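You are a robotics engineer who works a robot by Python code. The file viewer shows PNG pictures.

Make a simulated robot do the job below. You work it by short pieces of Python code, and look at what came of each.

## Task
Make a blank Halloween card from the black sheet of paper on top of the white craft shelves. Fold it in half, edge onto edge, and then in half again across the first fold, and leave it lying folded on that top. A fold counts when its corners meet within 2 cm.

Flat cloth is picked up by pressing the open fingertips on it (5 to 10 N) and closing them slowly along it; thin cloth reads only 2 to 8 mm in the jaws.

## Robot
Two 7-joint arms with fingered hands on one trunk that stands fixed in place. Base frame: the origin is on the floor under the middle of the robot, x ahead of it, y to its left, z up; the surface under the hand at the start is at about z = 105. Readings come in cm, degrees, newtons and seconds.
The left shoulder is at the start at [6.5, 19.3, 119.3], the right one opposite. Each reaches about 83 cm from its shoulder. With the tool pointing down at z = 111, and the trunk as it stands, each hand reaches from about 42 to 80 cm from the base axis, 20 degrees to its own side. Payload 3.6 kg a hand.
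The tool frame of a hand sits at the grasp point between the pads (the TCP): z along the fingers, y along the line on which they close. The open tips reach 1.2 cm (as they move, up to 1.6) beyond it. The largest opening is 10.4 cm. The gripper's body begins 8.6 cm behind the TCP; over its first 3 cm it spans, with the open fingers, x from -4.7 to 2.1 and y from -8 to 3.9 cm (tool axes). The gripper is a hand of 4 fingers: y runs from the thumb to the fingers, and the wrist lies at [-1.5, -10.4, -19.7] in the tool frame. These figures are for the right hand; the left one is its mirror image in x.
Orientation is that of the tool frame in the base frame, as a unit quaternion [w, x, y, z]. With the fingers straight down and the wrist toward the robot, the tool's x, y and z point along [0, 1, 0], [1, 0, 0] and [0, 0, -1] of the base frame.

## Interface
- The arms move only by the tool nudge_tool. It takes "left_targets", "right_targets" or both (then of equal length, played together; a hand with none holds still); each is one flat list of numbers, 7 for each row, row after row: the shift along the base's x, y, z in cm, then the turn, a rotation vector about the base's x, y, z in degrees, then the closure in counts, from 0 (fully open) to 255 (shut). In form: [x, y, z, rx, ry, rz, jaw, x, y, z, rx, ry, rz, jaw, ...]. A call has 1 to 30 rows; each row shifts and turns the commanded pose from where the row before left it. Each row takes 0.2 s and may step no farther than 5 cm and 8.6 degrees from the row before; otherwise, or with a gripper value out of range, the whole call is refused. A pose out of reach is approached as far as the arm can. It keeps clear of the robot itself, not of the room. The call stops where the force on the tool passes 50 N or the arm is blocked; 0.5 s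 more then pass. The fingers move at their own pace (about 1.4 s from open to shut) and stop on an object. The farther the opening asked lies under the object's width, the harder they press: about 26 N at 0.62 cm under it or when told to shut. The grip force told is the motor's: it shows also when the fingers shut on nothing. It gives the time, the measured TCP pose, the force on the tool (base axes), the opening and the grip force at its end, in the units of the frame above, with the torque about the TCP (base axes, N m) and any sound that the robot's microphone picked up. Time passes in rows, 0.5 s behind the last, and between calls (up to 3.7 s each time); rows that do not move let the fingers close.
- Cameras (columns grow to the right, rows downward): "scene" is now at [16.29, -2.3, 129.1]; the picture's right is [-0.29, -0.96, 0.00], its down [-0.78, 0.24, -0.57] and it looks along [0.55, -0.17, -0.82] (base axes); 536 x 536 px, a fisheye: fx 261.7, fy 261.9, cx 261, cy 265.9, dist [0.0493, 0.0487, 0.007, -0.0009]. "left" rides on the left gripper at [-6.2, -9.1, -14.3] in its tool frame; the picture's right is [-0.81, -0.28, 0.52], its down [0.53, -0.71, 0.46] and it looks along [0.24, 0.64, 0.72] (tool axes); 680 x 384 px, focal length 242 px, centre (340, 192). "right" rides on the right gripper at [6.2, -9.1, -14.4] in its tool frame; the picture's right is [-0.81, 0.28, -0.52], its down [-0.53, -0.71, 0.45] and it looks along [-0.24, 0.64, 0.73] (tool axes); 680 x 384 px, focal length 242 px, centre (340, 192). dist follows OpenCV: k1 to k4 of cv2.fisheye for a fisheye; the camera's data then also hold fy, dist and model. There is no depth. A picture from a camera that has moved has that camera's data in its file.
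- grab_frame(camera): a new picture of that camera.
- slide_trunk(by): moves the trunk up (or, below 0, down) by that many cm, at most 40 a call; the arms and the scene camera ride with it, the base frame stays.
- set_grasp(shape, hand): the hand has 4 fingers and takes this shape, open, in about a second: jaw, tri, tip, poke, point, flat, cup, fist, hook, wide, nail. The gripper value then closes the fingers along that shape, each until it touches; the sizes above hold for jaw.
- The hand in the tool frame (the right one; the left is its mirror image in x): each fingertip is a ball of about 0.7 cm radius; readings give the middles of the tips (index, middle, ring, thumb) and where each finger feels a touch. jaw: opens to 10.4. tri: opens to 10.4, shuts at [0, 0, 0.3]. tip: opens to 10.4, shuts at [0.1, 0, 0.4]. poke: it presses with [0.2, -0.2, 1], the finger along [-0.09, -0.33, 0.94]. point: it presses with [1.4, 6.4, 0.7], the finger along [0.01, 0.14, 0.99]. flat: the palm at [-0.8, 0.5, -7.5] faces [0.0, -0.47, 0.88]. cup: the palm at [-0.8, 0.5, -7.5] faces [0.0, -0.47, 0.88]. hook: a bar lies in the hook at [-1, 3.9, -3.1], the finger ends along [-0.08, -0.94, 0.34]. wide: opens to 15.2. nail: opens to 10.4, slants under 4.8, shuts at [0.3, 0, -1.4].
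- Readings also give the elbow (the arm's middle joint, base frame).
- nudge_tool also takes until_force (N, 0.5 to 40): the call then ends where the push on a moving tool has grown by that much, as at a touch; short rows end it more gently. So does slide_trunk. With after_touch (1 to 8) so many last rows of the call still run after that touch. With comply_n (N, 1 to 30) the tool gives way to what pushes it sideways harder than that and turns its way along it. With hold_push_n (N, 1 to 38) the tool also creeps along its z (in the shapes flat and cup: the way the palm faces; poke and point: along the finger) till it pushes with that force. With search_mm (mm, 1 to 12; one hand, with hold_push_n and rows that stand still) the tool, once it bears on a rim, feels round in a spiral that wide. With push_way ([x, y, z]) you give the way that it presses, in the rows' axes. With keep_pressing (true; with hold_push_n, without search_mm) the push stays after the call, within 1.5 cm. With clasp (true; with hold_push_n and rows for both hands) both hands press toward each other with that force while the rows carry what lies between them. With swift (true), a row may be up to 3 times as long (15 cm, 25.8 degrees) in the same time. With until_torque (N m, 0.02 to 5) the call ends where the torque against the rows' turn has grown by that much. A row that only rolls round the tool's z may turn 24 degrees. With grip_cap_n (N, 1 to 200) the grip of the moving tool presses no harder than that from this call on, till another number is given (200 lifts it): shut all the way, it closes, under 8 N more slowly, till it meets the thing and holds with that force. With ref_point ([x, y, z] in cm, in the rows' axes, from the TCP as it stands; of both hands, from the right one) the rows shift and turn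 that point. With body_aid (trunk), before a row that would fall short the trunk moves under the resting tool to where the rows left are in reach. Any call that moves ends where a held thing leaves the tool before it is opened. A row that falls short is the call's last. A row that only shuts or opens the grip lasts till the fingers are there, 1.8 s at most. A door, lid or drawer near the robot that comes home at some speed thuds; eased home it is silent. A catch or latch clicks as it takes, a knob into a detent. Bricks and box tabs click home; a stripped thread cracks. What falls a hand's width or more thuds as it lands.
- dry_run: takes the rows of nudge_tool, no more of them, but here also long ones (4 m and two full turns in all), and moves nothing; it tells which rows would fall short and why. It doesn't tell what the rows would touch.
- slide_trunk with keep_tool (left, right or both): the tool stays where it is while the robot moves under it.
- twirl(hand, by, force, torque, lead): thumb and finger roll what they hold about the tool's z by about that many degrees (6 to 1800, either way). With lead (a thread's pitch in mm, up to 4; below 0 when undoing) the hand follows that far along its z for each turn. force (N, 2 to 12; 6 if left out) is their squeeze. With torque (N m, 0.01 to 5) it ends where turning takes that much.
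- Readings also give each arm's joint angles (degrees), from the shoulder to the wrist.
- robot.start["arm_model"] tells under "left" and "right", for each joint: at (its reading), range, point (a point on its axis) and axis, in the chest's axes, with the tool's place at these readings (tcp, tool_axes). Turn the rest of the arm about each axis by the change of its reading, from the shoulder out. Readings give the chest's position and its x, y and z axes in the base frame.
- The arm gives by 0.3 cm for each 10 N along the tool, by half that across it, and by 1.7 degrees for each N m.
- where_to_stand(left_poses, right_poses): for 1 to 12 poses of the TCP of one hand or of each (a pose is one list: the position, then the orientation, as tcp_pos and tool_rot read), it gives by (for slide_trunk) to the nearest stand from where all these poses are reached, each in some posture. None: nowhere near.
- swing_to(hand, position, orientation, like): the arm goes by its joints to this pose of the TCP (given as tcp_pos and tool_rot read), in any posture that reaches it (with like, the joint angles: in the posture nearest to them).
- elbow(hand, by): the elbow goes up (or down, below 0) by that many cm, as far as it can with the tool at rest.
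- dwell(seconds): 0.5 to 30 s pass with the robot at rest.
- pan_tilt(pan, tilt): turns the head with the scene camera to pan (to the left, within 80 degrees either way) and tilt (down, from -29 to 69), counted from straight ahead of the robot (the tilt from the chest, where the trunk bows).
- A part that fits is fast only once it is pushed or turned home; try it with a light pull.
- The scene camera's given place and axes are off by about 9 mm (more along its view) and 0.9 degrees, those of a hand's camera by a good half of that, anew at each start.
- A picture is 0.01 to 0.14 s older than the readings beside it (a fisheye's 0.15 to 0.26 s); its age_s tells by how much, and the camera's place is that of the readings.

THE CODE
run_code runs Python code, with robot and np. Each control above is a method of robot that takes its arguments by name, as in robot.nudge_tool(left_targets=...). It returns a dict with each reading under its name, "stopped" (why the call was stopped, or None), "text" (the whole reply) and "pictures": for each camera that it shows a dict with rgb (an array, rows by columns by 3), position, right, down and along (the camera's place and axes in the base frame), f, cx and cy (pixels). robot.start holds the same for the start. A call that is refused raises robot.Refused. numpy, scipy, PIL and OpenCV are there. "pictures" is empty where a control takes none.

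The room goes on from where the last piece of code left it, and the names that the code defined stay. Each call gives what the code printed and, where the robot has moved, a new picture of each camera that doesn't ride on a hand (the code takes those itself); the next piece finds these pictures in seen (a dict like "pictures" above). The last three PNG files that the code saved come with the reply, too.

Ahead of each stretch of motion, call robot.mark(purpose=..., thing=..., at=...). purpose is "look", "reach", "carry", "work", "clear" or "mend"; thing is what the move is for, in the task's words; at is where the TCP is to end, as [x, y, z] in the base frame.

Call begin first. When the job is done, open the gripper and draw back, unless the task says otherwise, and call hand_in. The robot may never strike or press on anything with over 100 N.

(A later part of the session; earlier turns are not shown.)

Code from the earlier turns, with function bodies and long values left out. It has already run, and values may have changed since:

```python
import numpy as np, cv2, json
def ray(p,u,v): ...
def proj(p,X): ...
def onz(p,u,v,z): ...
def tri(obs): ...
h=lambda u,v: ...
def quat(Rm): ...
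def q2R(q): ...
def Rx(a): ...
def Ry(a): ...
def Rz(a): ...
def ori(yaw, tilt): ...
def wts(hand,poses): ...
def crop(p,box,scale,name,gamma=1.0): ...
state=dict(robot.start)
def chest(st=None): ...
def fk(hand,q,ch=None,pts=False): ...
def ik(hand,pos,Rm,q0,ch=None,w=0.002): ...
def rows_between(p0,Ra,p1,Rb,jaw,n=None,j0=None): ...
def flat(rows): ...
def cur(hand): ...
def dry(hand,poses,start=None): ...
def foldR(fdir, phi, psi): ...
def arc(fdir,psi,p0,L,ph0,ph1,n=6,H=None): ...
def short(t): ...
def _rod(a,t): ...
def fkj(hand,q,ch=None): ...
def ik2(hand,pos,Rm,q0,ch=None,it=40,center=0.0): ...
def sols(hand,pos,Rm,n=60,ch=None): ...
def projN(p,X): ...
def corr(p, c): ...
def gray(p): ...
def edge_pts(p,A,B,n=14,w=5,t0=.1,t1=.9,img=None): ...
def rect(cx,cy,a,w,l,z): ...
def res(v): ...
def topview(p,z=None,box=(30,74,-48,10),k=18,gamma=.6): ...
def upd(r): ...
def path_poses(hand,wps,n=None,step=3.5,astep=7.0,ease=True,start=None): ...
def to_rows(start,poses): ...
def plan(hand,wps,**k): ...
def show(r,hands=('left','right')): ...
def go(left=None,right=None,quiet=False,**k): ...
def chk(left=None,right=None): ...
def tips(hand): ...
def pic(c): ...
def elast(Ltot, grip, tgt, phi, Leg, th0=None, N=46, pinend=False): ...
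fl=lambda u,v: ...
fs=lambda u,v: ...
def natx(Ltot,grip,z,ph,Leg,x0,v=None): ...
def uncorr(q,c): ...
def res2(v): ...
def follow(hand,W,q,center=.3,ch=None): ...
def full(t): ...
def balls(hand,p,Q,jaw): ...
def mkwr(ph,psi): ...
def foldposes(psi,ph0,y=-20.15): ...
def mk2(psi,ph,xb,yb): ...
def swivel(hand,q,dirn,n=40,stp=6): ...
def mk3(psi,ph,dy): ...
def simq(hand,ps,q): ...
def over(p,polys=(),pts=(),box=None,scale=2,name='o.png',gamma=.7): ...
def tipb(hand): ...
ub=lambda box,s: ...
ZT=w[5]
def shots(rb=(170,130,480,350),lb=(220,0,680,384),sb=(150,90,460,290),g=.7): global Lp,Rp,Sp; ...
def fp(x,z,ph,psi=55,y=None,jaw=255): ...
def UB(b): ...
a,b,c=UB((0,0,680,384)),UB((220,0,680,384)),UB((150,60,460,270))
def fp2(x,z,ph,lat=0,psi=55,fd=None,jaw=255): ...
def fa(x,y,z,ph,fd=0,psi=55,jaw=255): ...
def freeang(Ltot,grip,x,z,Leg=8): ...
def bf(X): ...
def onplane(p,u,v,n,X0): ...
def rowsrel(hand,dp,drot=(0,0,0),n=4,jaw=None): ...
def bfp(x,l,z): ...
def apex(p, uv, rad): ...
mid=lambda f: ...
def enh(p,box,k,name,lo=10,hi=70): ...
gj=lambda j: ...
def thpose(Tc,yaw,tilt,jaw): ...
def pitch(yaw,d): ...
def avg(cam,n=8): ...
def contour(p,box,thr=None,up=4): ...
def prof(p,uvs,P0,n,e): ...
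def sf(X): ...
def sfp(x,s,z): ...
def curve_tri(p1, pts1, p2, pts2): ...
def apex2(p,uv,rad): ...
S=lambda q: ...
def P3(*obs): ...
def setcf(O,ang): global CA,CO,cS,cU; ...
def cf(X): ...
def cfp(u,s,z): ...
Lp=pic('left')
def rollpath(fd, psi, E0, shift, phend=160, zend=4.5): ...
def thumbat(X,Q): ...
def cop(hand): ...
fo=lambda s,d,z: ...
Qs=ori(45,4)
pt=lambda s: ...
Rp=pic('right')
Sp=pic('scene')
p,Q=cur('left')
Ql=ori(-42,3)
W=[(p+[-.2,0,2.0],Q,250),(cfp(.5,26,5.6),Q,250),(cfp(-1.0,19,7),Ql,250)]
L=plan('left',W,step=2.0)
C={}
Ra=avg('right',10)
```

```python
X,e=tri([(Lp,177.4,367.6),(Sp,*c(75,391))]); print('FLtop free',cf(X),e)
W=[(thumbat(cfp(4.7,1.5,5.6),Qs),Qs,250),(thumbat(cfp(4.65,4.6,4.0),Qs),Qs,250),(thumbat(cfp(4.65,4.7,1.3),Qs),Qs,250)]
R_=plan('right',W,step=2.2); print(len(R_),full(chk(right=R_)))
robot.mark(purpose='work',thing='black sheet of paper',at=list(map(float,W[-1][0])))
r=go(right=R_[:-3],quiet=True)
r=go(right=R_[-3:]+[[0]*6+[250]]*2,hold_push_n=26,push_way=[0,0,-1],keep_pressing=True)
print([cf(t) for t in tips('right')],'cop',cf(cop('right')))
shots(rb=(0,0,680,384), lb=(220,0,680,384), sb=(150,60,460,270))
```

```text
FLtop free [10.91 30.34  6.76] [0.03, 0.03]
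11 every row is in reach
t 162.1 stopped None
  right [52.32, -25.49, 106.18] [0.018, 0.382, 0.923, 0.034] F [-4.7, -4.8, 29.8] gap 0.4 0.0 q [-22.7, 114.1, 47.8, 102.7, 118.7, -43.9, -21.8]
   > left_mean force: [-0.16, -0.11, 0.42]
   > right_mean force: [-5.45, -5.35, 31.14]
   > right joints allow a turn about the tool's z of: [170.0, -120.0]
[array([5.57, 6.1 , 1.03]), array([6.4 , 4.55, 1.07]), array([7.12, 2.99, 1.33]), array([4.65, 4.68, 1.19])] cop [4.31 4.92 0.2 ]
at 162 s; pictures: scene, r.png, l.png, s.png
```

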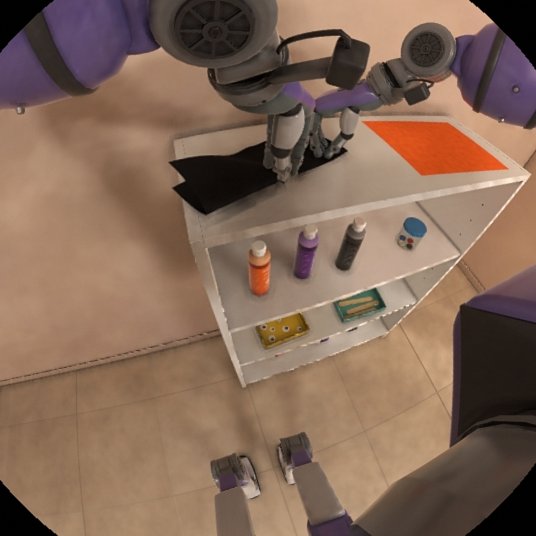

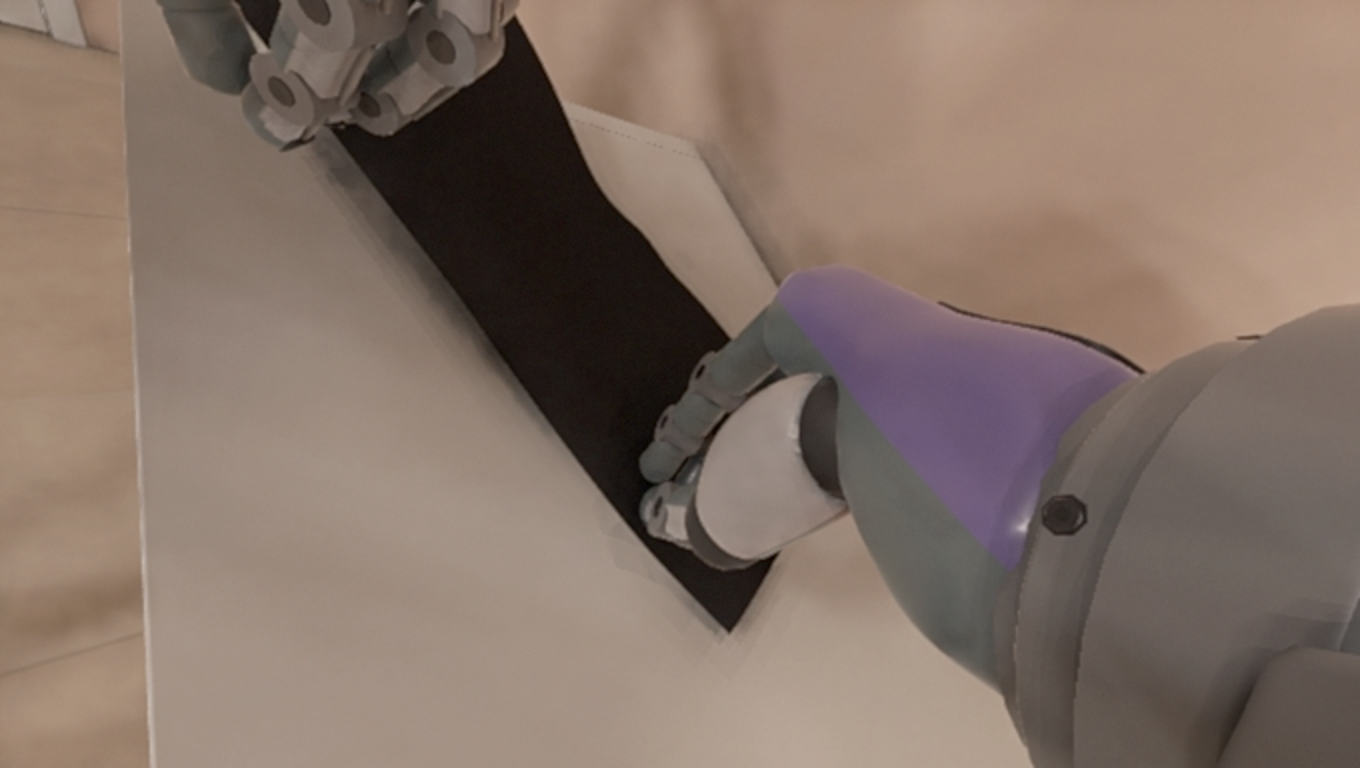

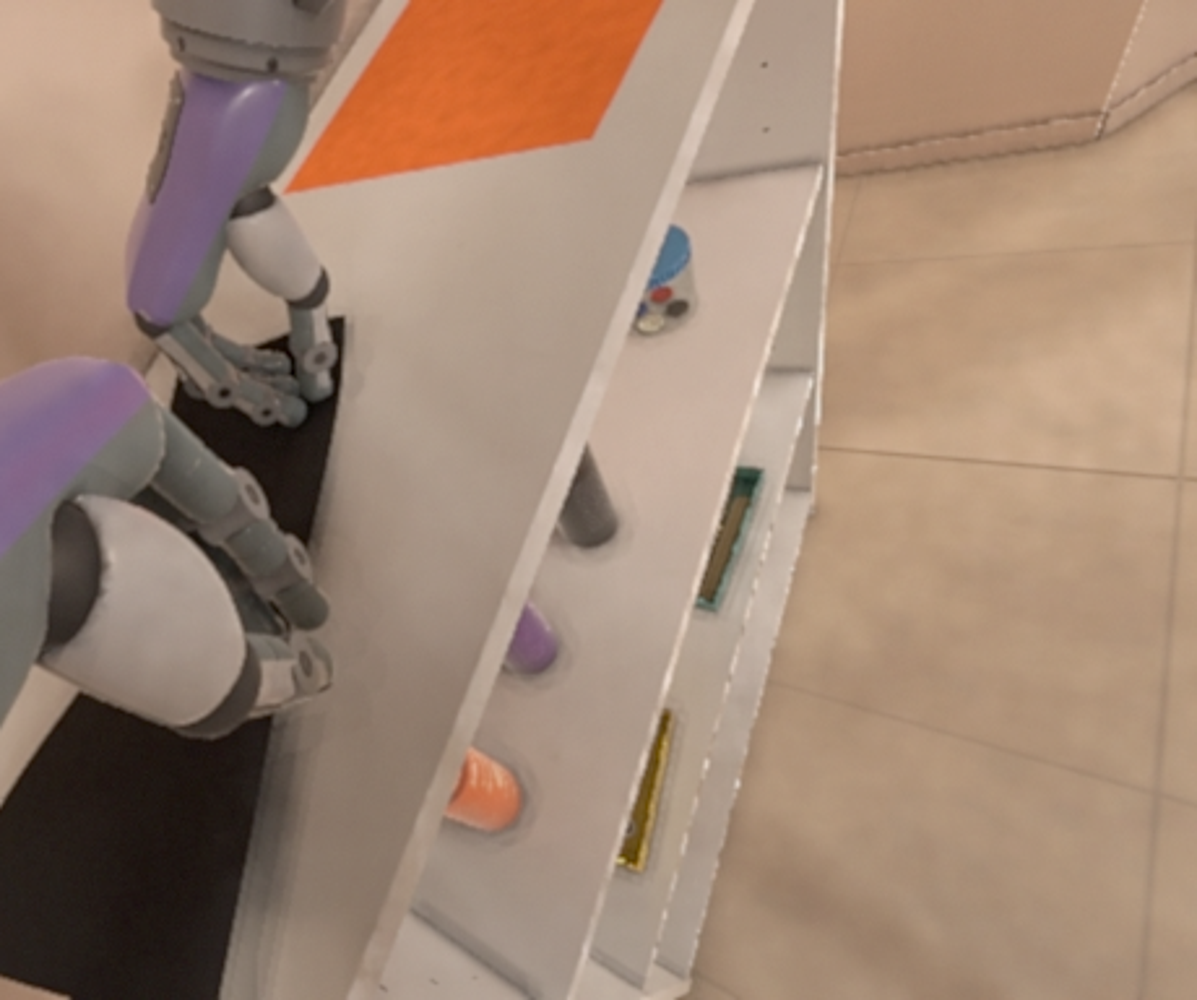

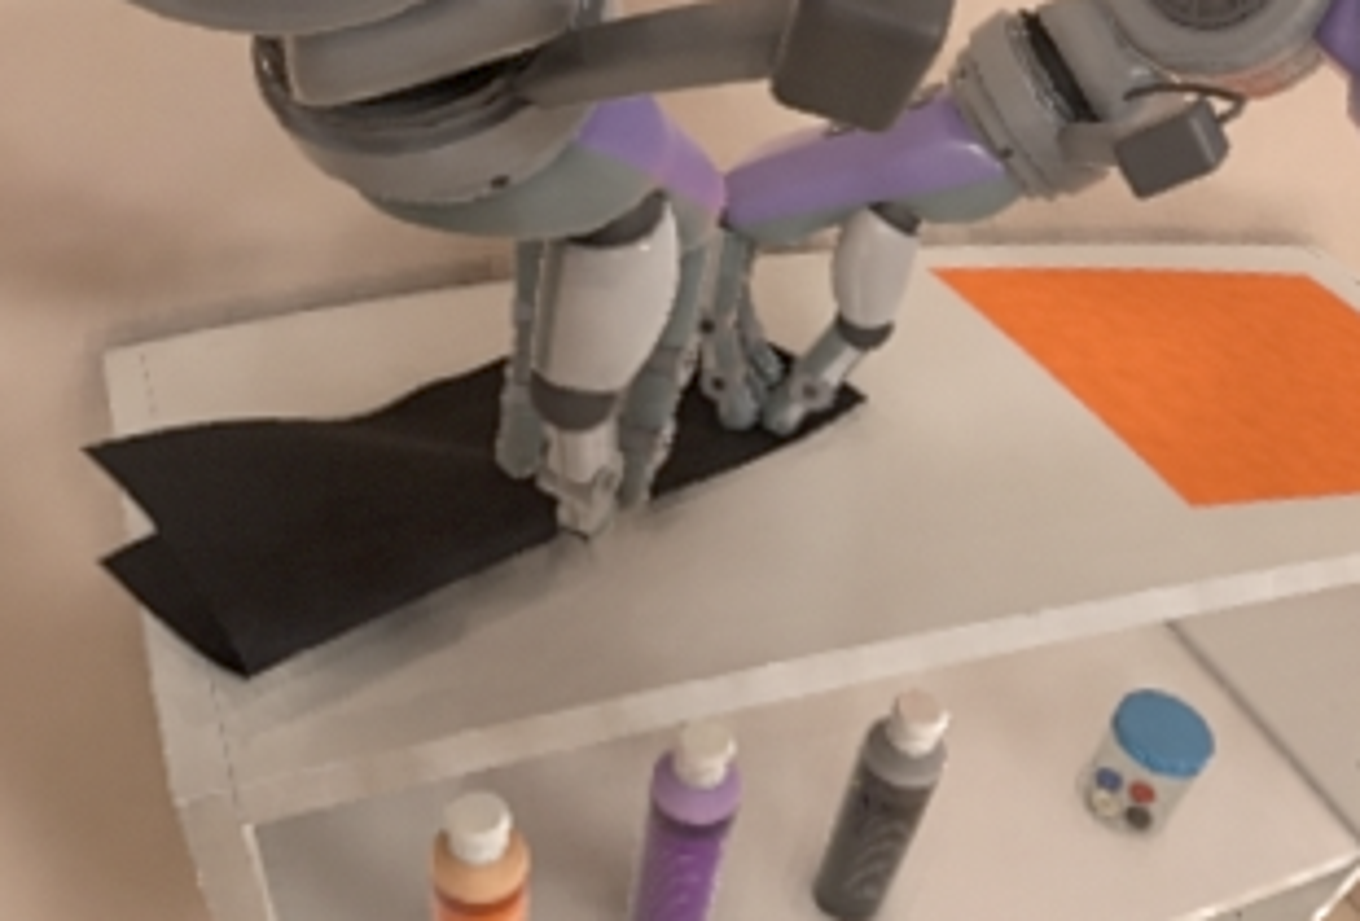

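```python
for X,e in curve_tri(Rp,[a(*uv) for uv in ((335,135),(400,215),(470,312),(550,420),(620,513))],Lp,[b(*uv) for uv in ((220,999),(247,840),(273,715),(307,550),(332,430),(347,316))]): print('fold',cf(X),e)
for X,e in curve_tri(Lp,[b(220,999),b(247,840),b(273,715),b(307,550)],Sp,[c(*uv) for uv in ((247,679),(400,606),(555,535),(660,497),(800,437))]): print('fold',cf(X),e)
print([cf(onz(Rp,*a(*uv),ZT+.15)) for uv in ((550,420),(620,513),(660,562),(729,632))])
print('table',onz(Sp,*c(104,350),ZT),onz(Sp,*c(1193,507),ZT),[cf(t) for t in tips('left')])
```

```text
fold [ 0.36 19.26  4.15] 0.0
fold [ 1.25 17.12  3.05] 0.0
fold [ 0.9  12.84  3.6 ] 0.0
fold [-0.63  8.23  6.06] 0.0
fold [0.18 5.59 5.1 ] 0.1
fold [ 2.34 29.33  1.03] 0.0
fold [ 3.23 25.01  0.27] 0.0
fold [ 3.22 20.69  0.37] 0.01
fold [ 3.87 13.3  -0.29] 0.01
[array([3.18, 9.68, 0.15]), array([3.28, 5.42, 0.15]), array([3.44, 3.17, 0.15]), array([ 4.06, -0.34,  0.15])]
table [ 69.2   -0.07 104.77] [ 43.27 -42.31 104.77] [array([-1.43, 18.45,  5.72]), array([ 0.04, 19.36,  5.72]), array([ 1.49, 20.19,  6.05]), array([-1.79, 20.17,  5.73])]
at 162 s; pictures: none, as the robot has not moved
```

```python
for z in (.2,1.0): print([cf(onz(Rp,*a(*uv),ZT+z)) for uv in ((335,135),(400,215),(470,312))],[cf(onz(Lp,*b(*uv),ZT+z)) for uv in ((220,999),(273,715),(307,550))])
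Ql=ori(-42,4)
W=[(thumbat(cfp(2.2,17.4,5.8),Ql),Ql,250),(thumbat(cfp(3.95,16.3,4.2),Ql),Ql,250),(thumbat(cfp(3.95,16.2,1.35),Ql),Ql,250)]
L=plan('left',W,step=1.6); print(len(L),full(chk(left=L)))
robot.mark(purpose='work',thing='black sheet of paper',at=list(map(float,W[-1][0])))
r=go(left=L[:-4],quiet=True)
r=go(left=L[-4:]+[[0]*6+[250]],hold_push_n=12,push_way=[0,0,-1],keep_pressing=True)
print([cf(t) for t in tips('left')],'cop',cf(cop('left')))
shots(rb=(0,0,680,384), lb=(220,0,680,384), sb=(150,60,460,270))
```

```text
[array([ 2.81, 23.93,  0.2 ]), array([ 3.08, 19.71,  0.2 ]), array([ 3.08, 14.83,  0.2 ])] [array([ 2.97, 29.55,  0.2 ]), array([ 3.36, 20.66,  0.2 ]), array([ 3.5 , 13.56,  0.2 ])]
[array([ 2.31, 22.98,  1.  ]), array([ 2.57, 18.98,  1.  ]), array([ 2.57, 14.36,  1.  ])] [array([ 2.37, 29.34,  1.  ]), array([ 2.75, 20.8 ,  1.  ]), array([ 2.88, 13.98,  1.  ])]
9 every row is in reach
t 165.8 stopped None
  left [48.65, -15.87, 106.25] [0.035, 0.913, 0.406, 0.014] F [-4.1, 4.1, 24.9] gap 0.38 0.1 q [132.6, 9.4, -98.2, 97.8, -107.8, 55.5, -123.1]
   > left joints allow a turn about the tool's z of: [30.0, -90.0]
[array([ 4.43, 14.39,  1.26]), array([ 5.89, 15.36,  1.15]), array([ 7.33, 16.21,  1.47]), array([ 4.18, 16.15,  1.21])] cop [ 3.94 16.19  0.2 ]
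at 166 s; pictures: scene, r.png, l.png, s.png
```

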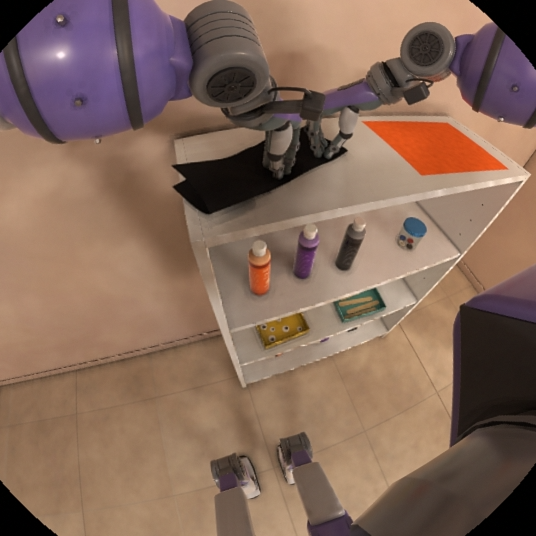

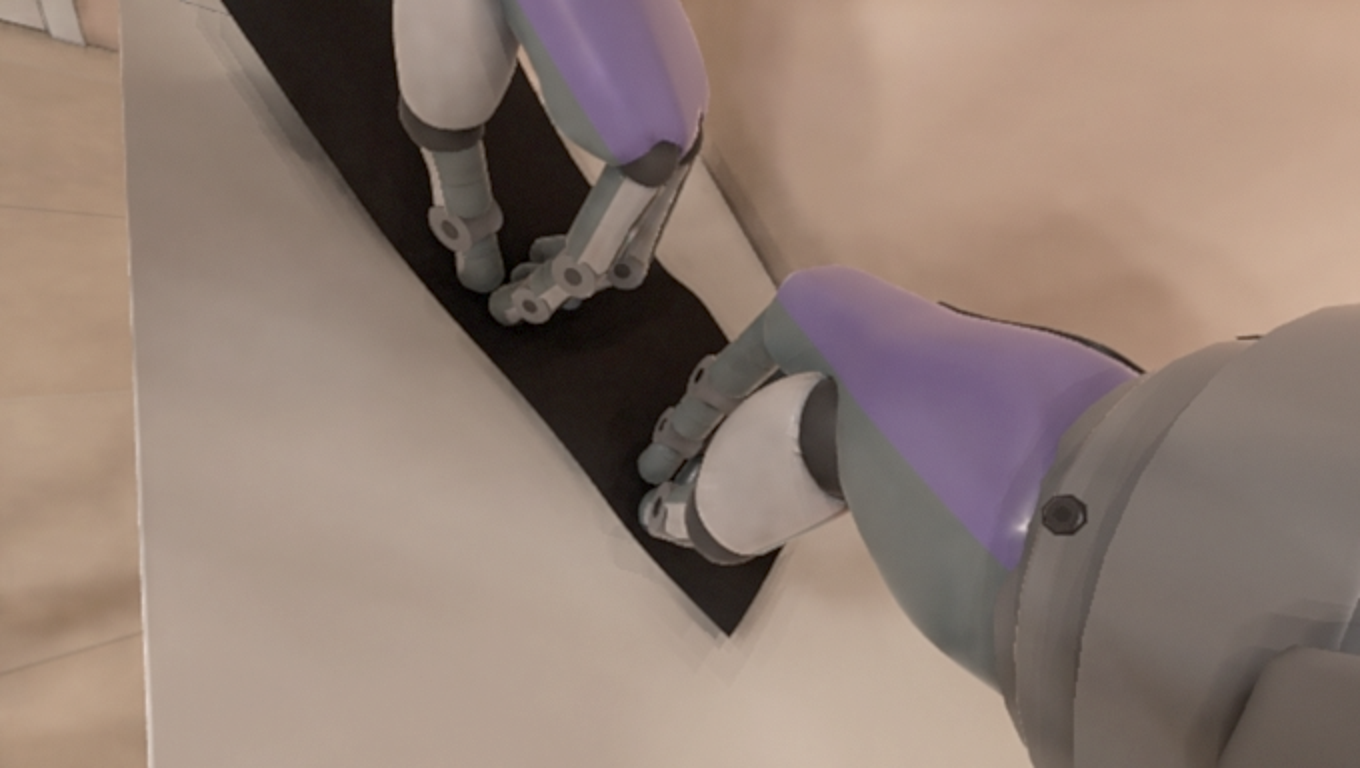

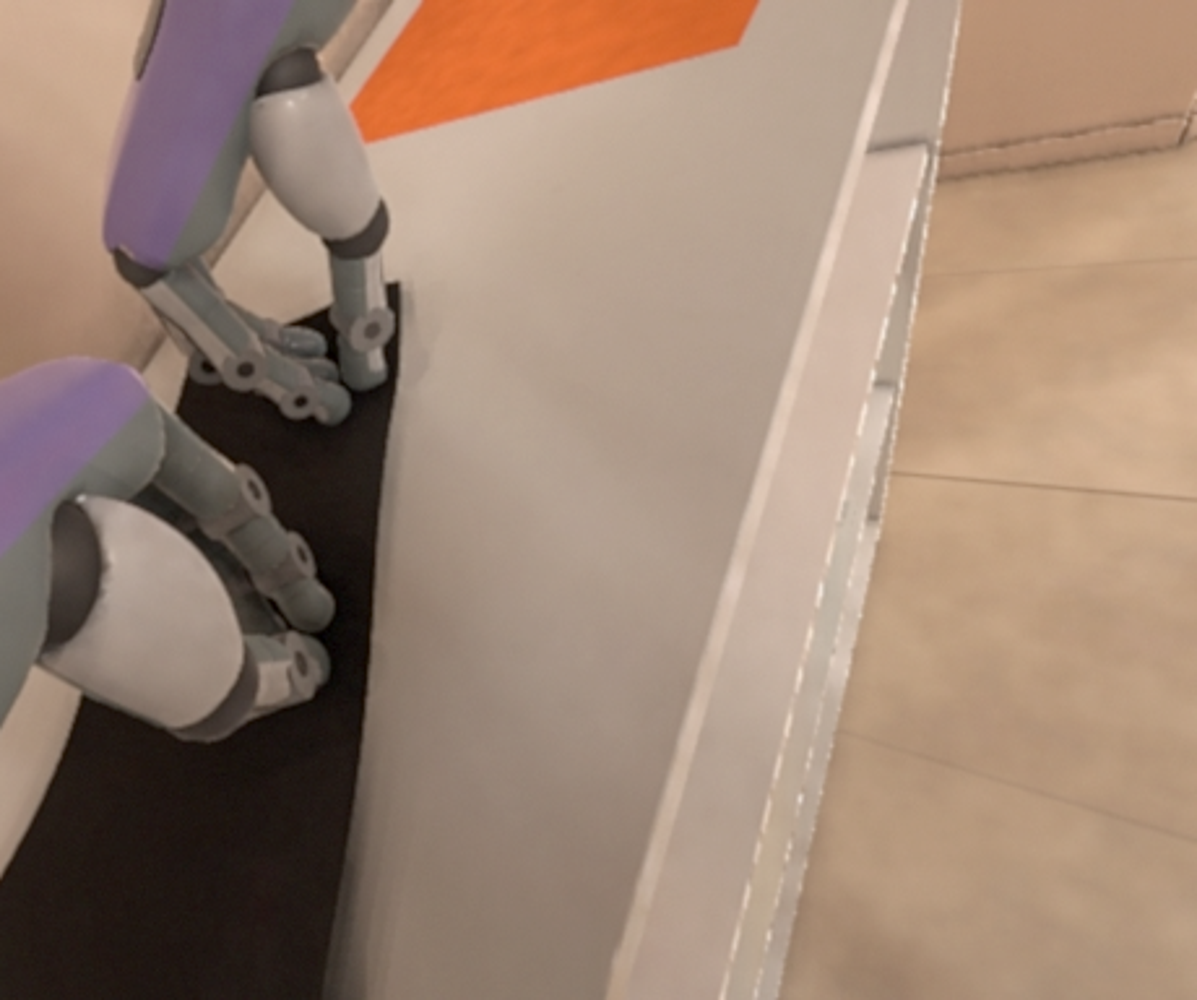

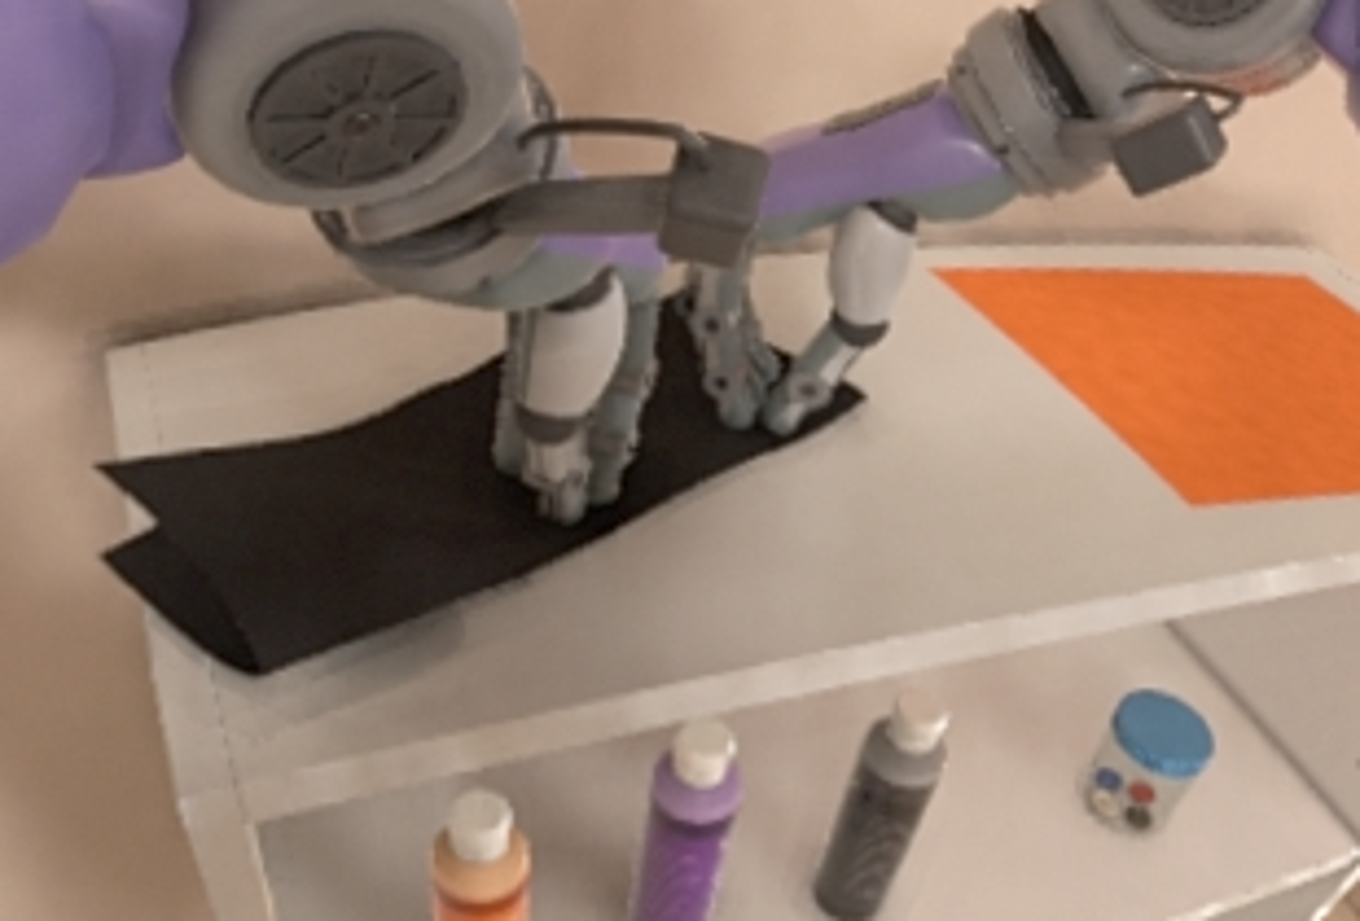

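```python
FR_=np.array([cf(onz(Rp,*a(*uv),ZT+.15)) for uv in ((640,540),(575,456),(500,368),(440,300),(390,240))]); print(FR_)
FL_=np.array([cf(onz(Lp,*b(*uv),ZT+.15)) for uv in ((396,380),(383,480),(373,620),(366,700),(357,790))]); print(FL_)
print(cf(cop('right')),state['right_contact_force'],state['left_contact_force'])
```

```text
[[ 3.64  4.23  0.15]
 [ 3.48  8.11  0.15]
 [ 3.06 12.4   0.15]
 [ 2.66 15.79  0.15]
 [ 2.41 18.78  0.15]]
[[ 3.83  4.77  0.15]
 [ 3.54  9.37  0.15]
 [ 2.94 14.47  0.15]
 [ 2.7  16.83  0.15]
 [ 2.5  19.15  0.15]]
[4.28 4.9  0.2 ] [0.8, -3.3, 25.3] [-4.1, 4.1, 24.9]
at 166 s; pictures: none, as the robot has not moved
```

```python
W=[(thumbat(cfp(4.05,16.2,3.3),Ql),Ql,250),(thumbat(cfp(3.3,16.2,3.5),Ql),Ql,250),(thumbat(cfp(3.2,16.2,1.45),Ql),Ql,250)]
L=plan('left',W,n=7)
r=go(left=L[:4],quiet=True)
r=go(left=L[4:]+[[0]*6+[250]],hold_push_n=12,push_way=[0,0,-1],keep_pressing=True)
print([cf(t) for t in tips('left')],'cop',cf(cop('left')))
Rp=pic('right'); Lp=pic('left')
def foldpts(p,cands,z=.15):
    # refine outline points along image rows: dark/bright transition nearest to the guess
    g=p['rgb'].astype(np.float32).mean(2); out=[]
    for u,v in cands:
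        v=int(round(v)); u0=int(round(u)); seg=g[v,u0-14:u0+15]; th=(seg.min()+np.percentile(seg,80))/2
        idx=[i for i in range(len(seg)-1) if (seg[i]-th)*(seg[i+1]-th)<0]
        if not idx: continue
        i=min(idx,key=lambda i:abs(i-14)); out.append(cf(onz(p,u0-14+i+(th-seg[i])/(seg[i+1]-seg[i]),v,ZT+z)))
    return np.array(out)
print(foldpts(Rp,[a(*uv) for uv in ((640,540),(575,456),(500,368),(440,300),(390,240))]))
crop(Lp,(260,150,440,330),5,'l0.png',.7); crop(Rp,(150,60,400,330),4,'r0.png',.7)
```

```text
t 168.7 stopped None
  left [47.84, -16.1, 106.14] [0.031, 0.913, 0.406, 0.014] F [-2.3, 3.6, 24.8] gap 0.16 0.0 q [132.7, 9.1, -97.8, 98.9, -108.3, 56.6, -121.9]
   > left joints allow a turn about the tool's z of: [30.0, -90.0]
[array([ 3.55, 14.46,  0.98]), array([ 5.05, 15.39,  1.04]), array([ 6.49, 16.23,  1.36]), array([ 3.39, 16.05,  1.09])] cop [ 3.12 16.09  0.2 ]
[[ 3.49  4.35  0.15]
 [ 3.24  8.24  0.15]
 [ 2.85 12.47  0.15]
 [ 2.56 15.8   0.15]
 [ 2.34 18.76  0.15]]
at 169 s; pictures: scene, l0.png, r0.png
```

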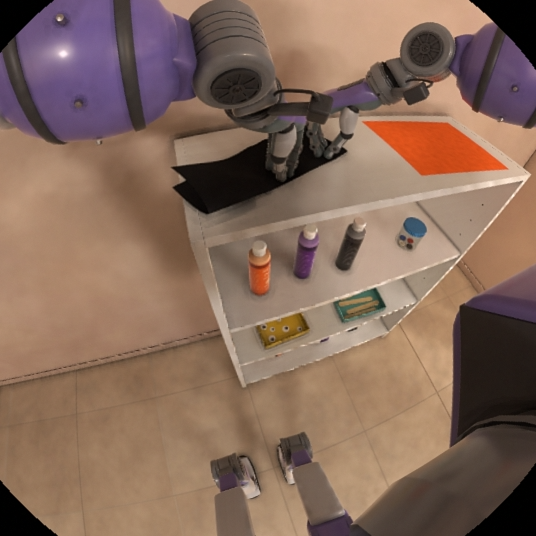

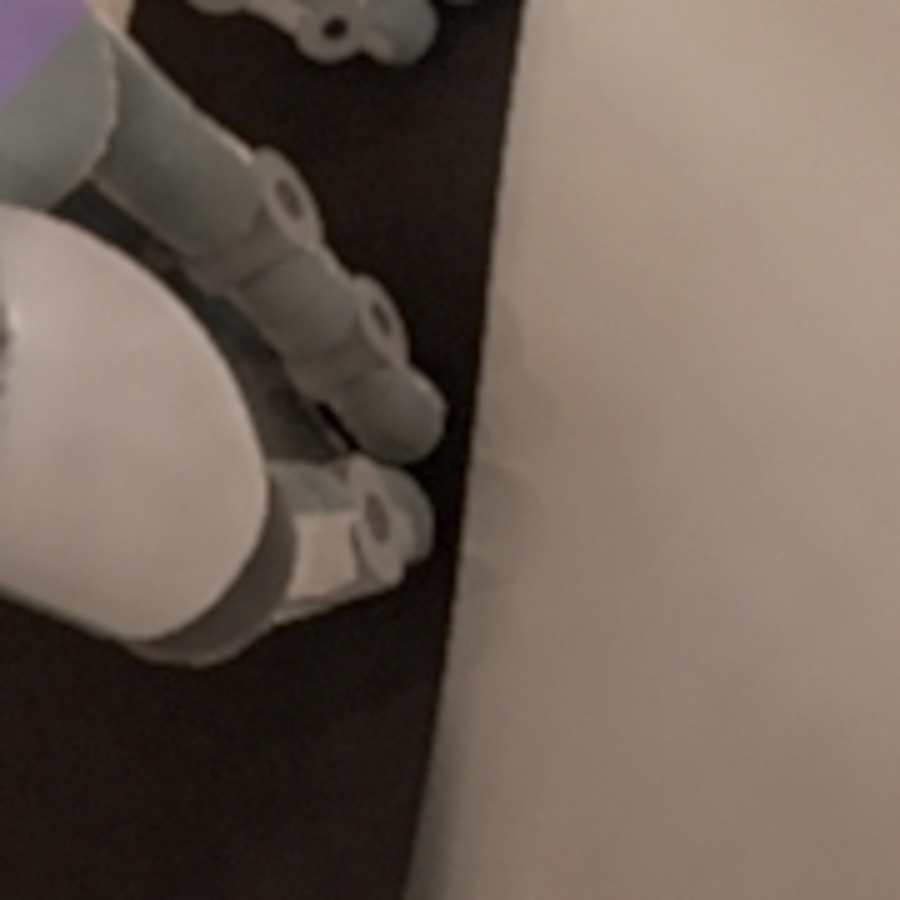

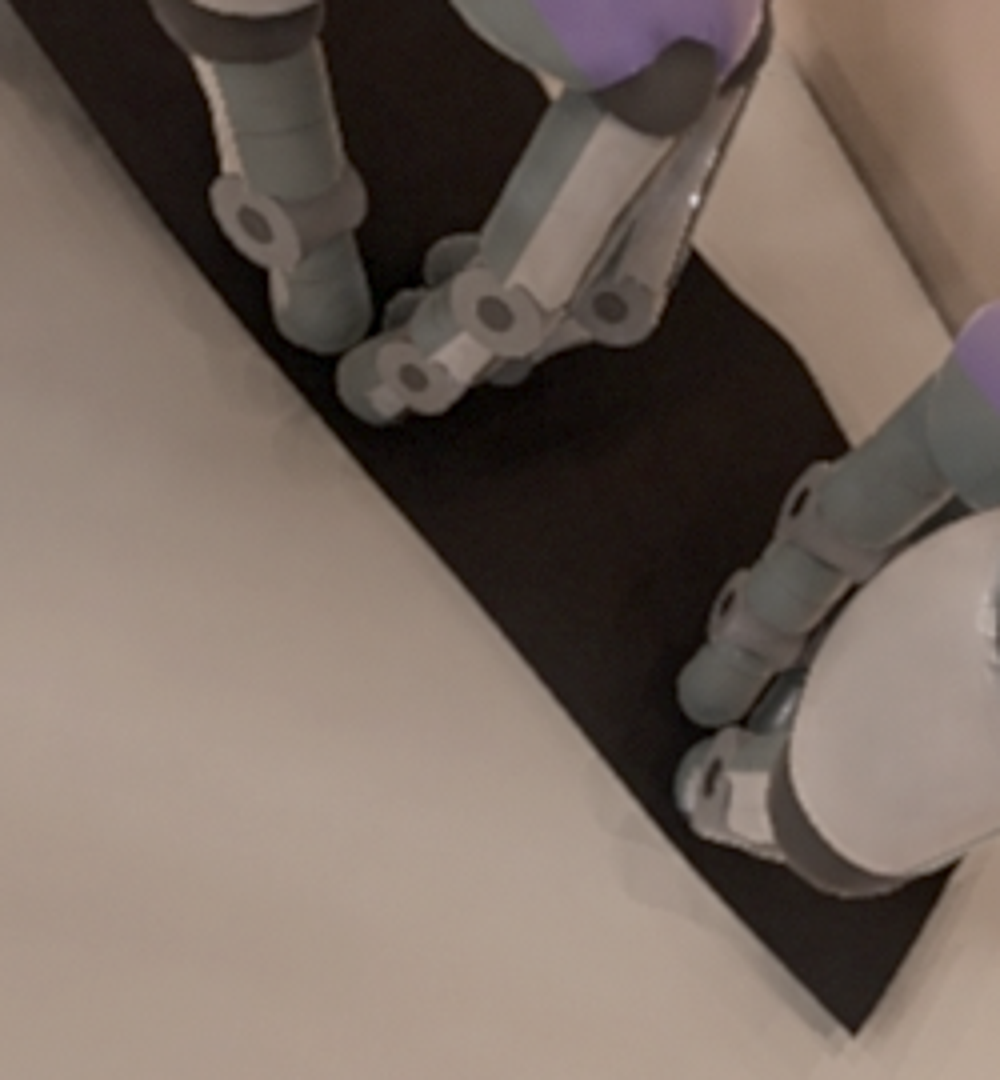

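```python
p,Q=cur('left'); th=cf(tips('left')[3]); off=p-tips('left')[3]
pt=lambda s:cfp(th[0]-.095*(s-th[1]),s,th[2]+.1)+off
L=[[0]*6+[250]]*2+plan('left',[(pt(23),Q,250)],n=8)
robot.mark(purpose='work',thing='black sheet of paper',at=list(map(float,pt(29.7))))
r=go(left=L,hold_push_n=12,push_way=[0,0,-1],keep_pressing=True)
print([cf(t) for t in tips('left')],'cop',cf(cop('left')),r['right_contact_force'])
shots(rb=(0,0,680,384), lb=(220,0,680,384), sb=(150,60,460,270))
```

```text
t 171.2 stopped None
  left [45.2, -9.86, 106.2] [0.035, 0.914, 0.404, 0.013] F [1.3, -5.9, 13.1] gap 0.38 0.1 q [133.9, 21.1, -97.9, 114.0, -110.8, 57.6, -118.4]
   > left joints allow a turn about the tool's z of: [30.0, -160.0]
[array([ 2.88, 21.2 ,  1.05]), array([ 4.38, 22.12,  1.1 ]), array([ 5.83, 22.96,  1.41]), array([ 2.69, 23.  ,  1.06])] cop [ 2.67 23.13  0.2 ] [-5.4, 5.8, 26.3]
at 171 s; pictures: scene, r.png, l.png, s.png
```

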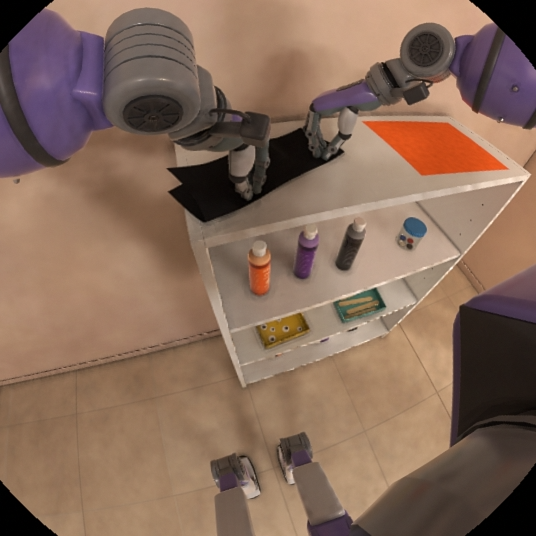

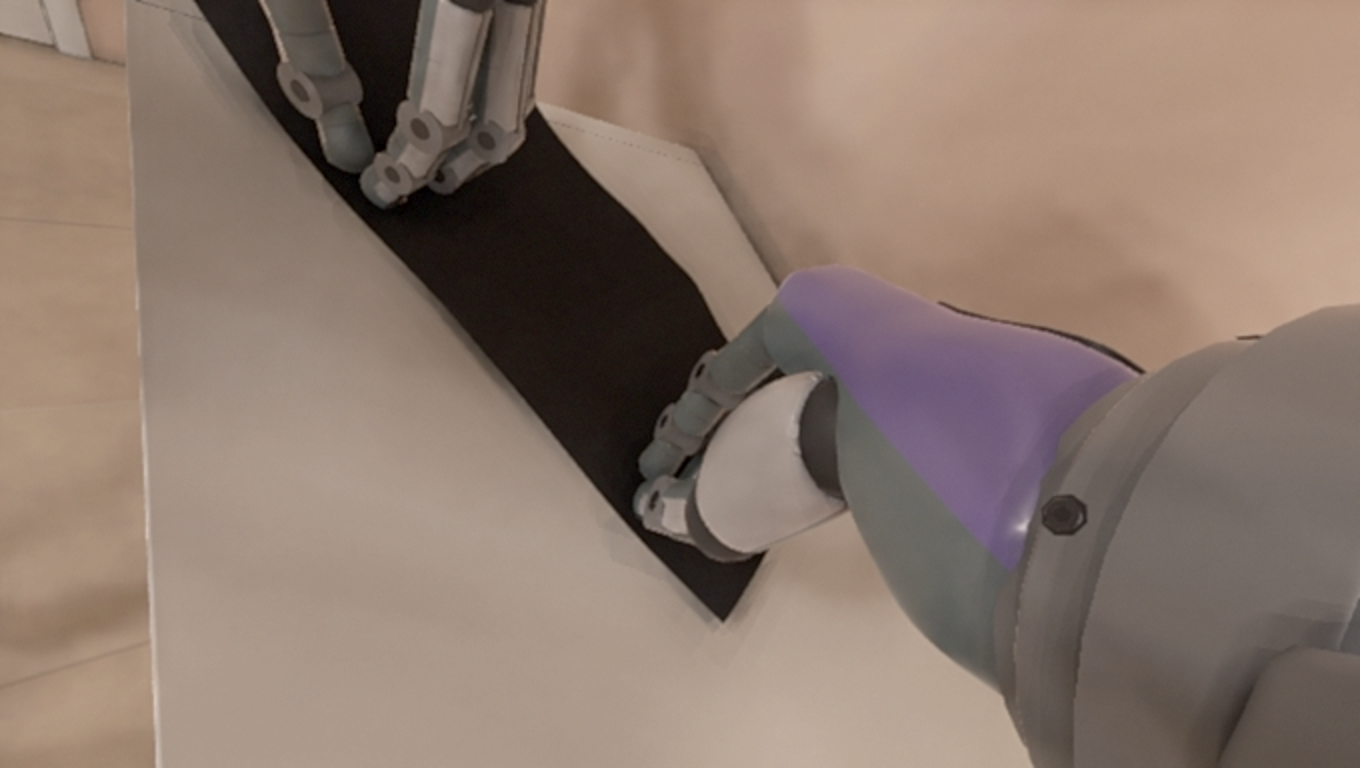

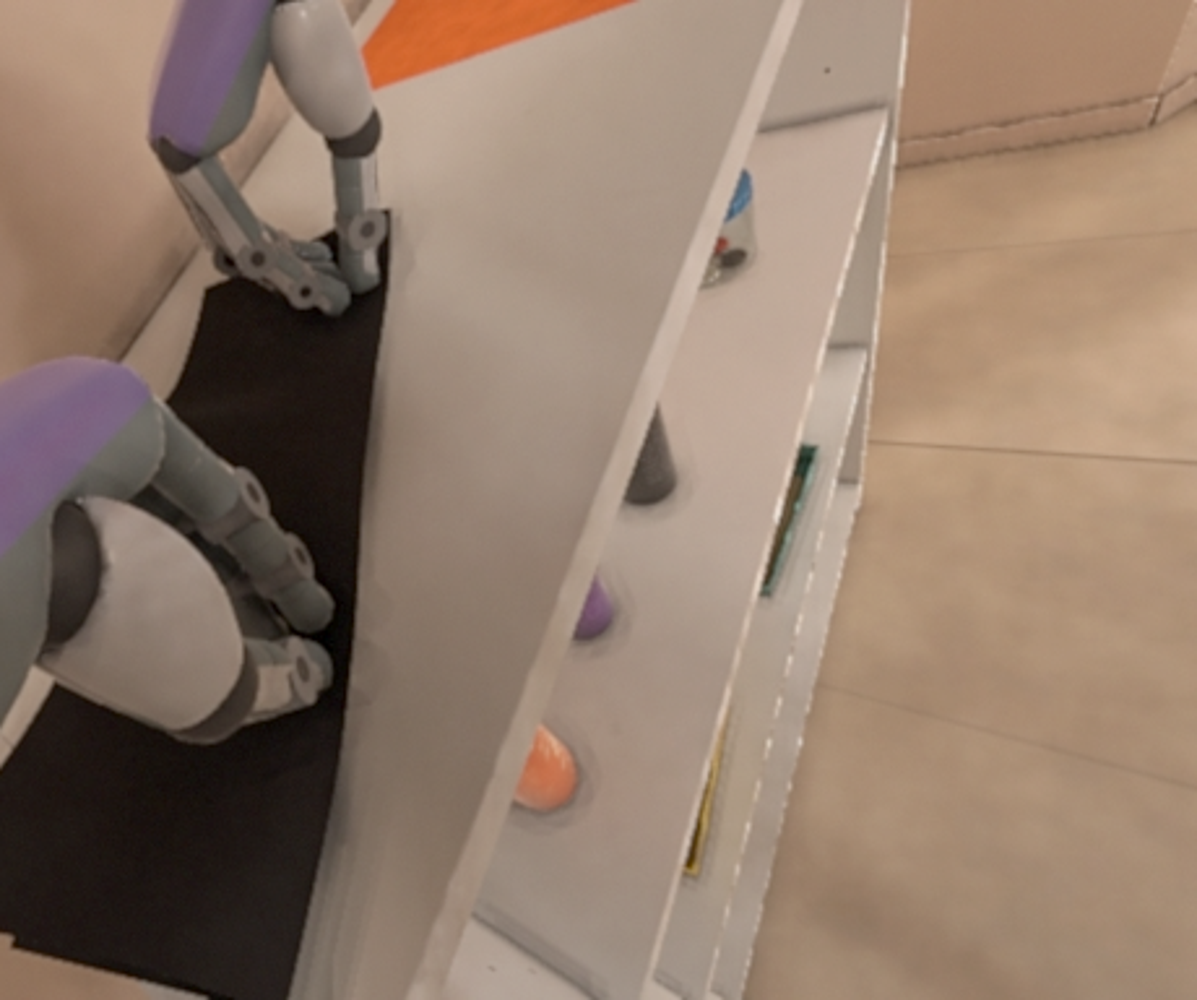

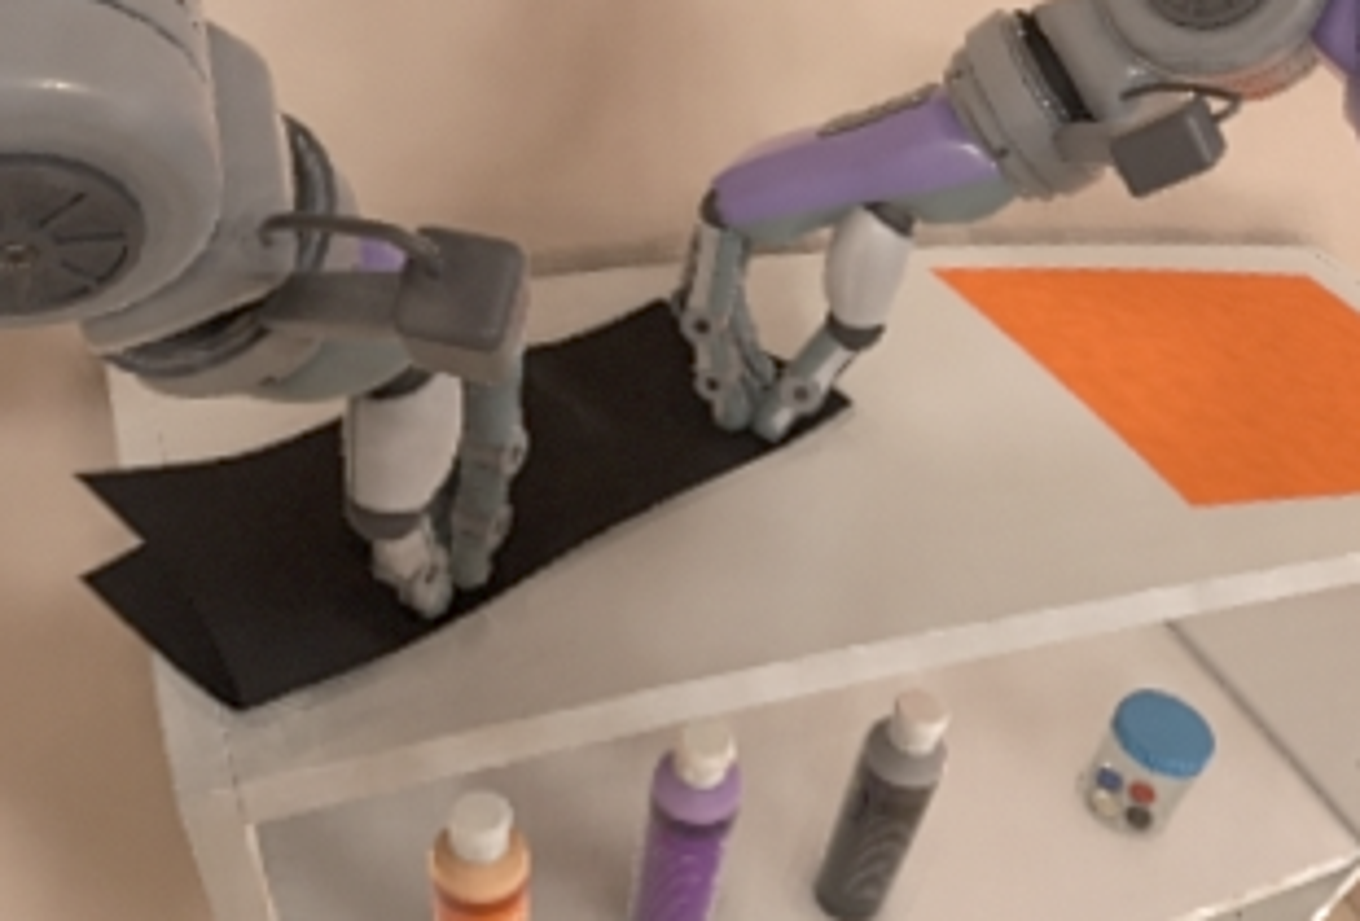

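```python
p,Q=cur('left'); th=cf(tips('left')[3]); off=p-tips('left')[3]
pt=lambda s:cfp(th[0]-.11*(s-th[1]),s,th[2])+off
L=plan('left',[(pt(30.2),Q,250)],n=8)+[[0]*6+[250]]
r=go(left=L,hold_push_n=12,push_way=[0,0,-1],keep_pressing=True)
print([cf(t) for t in tips('left')],'cop',cf(cop('left')),r['right_contact_force'])
shots(rb=(0,0,680,384), lb=(220,0,680,384), sb=(150,60,460,270))
```

```text
t 173.8 stopped None
  left [42.4, -3.21, 106.23] [0.034, 0.914, 0.404, 0.013] F [2.1, -6.7, 14.4] gap 0.41 0.0 q [135.0, 34.4, -97.9, 127.2, -111.0, 58.6, -118.9]
   > left joints allow a turn about the tool's z of: [30.0, -330.0]
[array([ 2.18, 28.38,  1.08]), array([ 3.68, 29.3 ,  1.13]), array([ 5.13, 30.14,  1.45]), array([ 2.  , 30.18,  1.1 ])] cop [ 1.47 30.4   0.2 ] [-0.6, 4.7, 23.7]
at 174 s; pictures: scene, r.png, l.png, s.png
```

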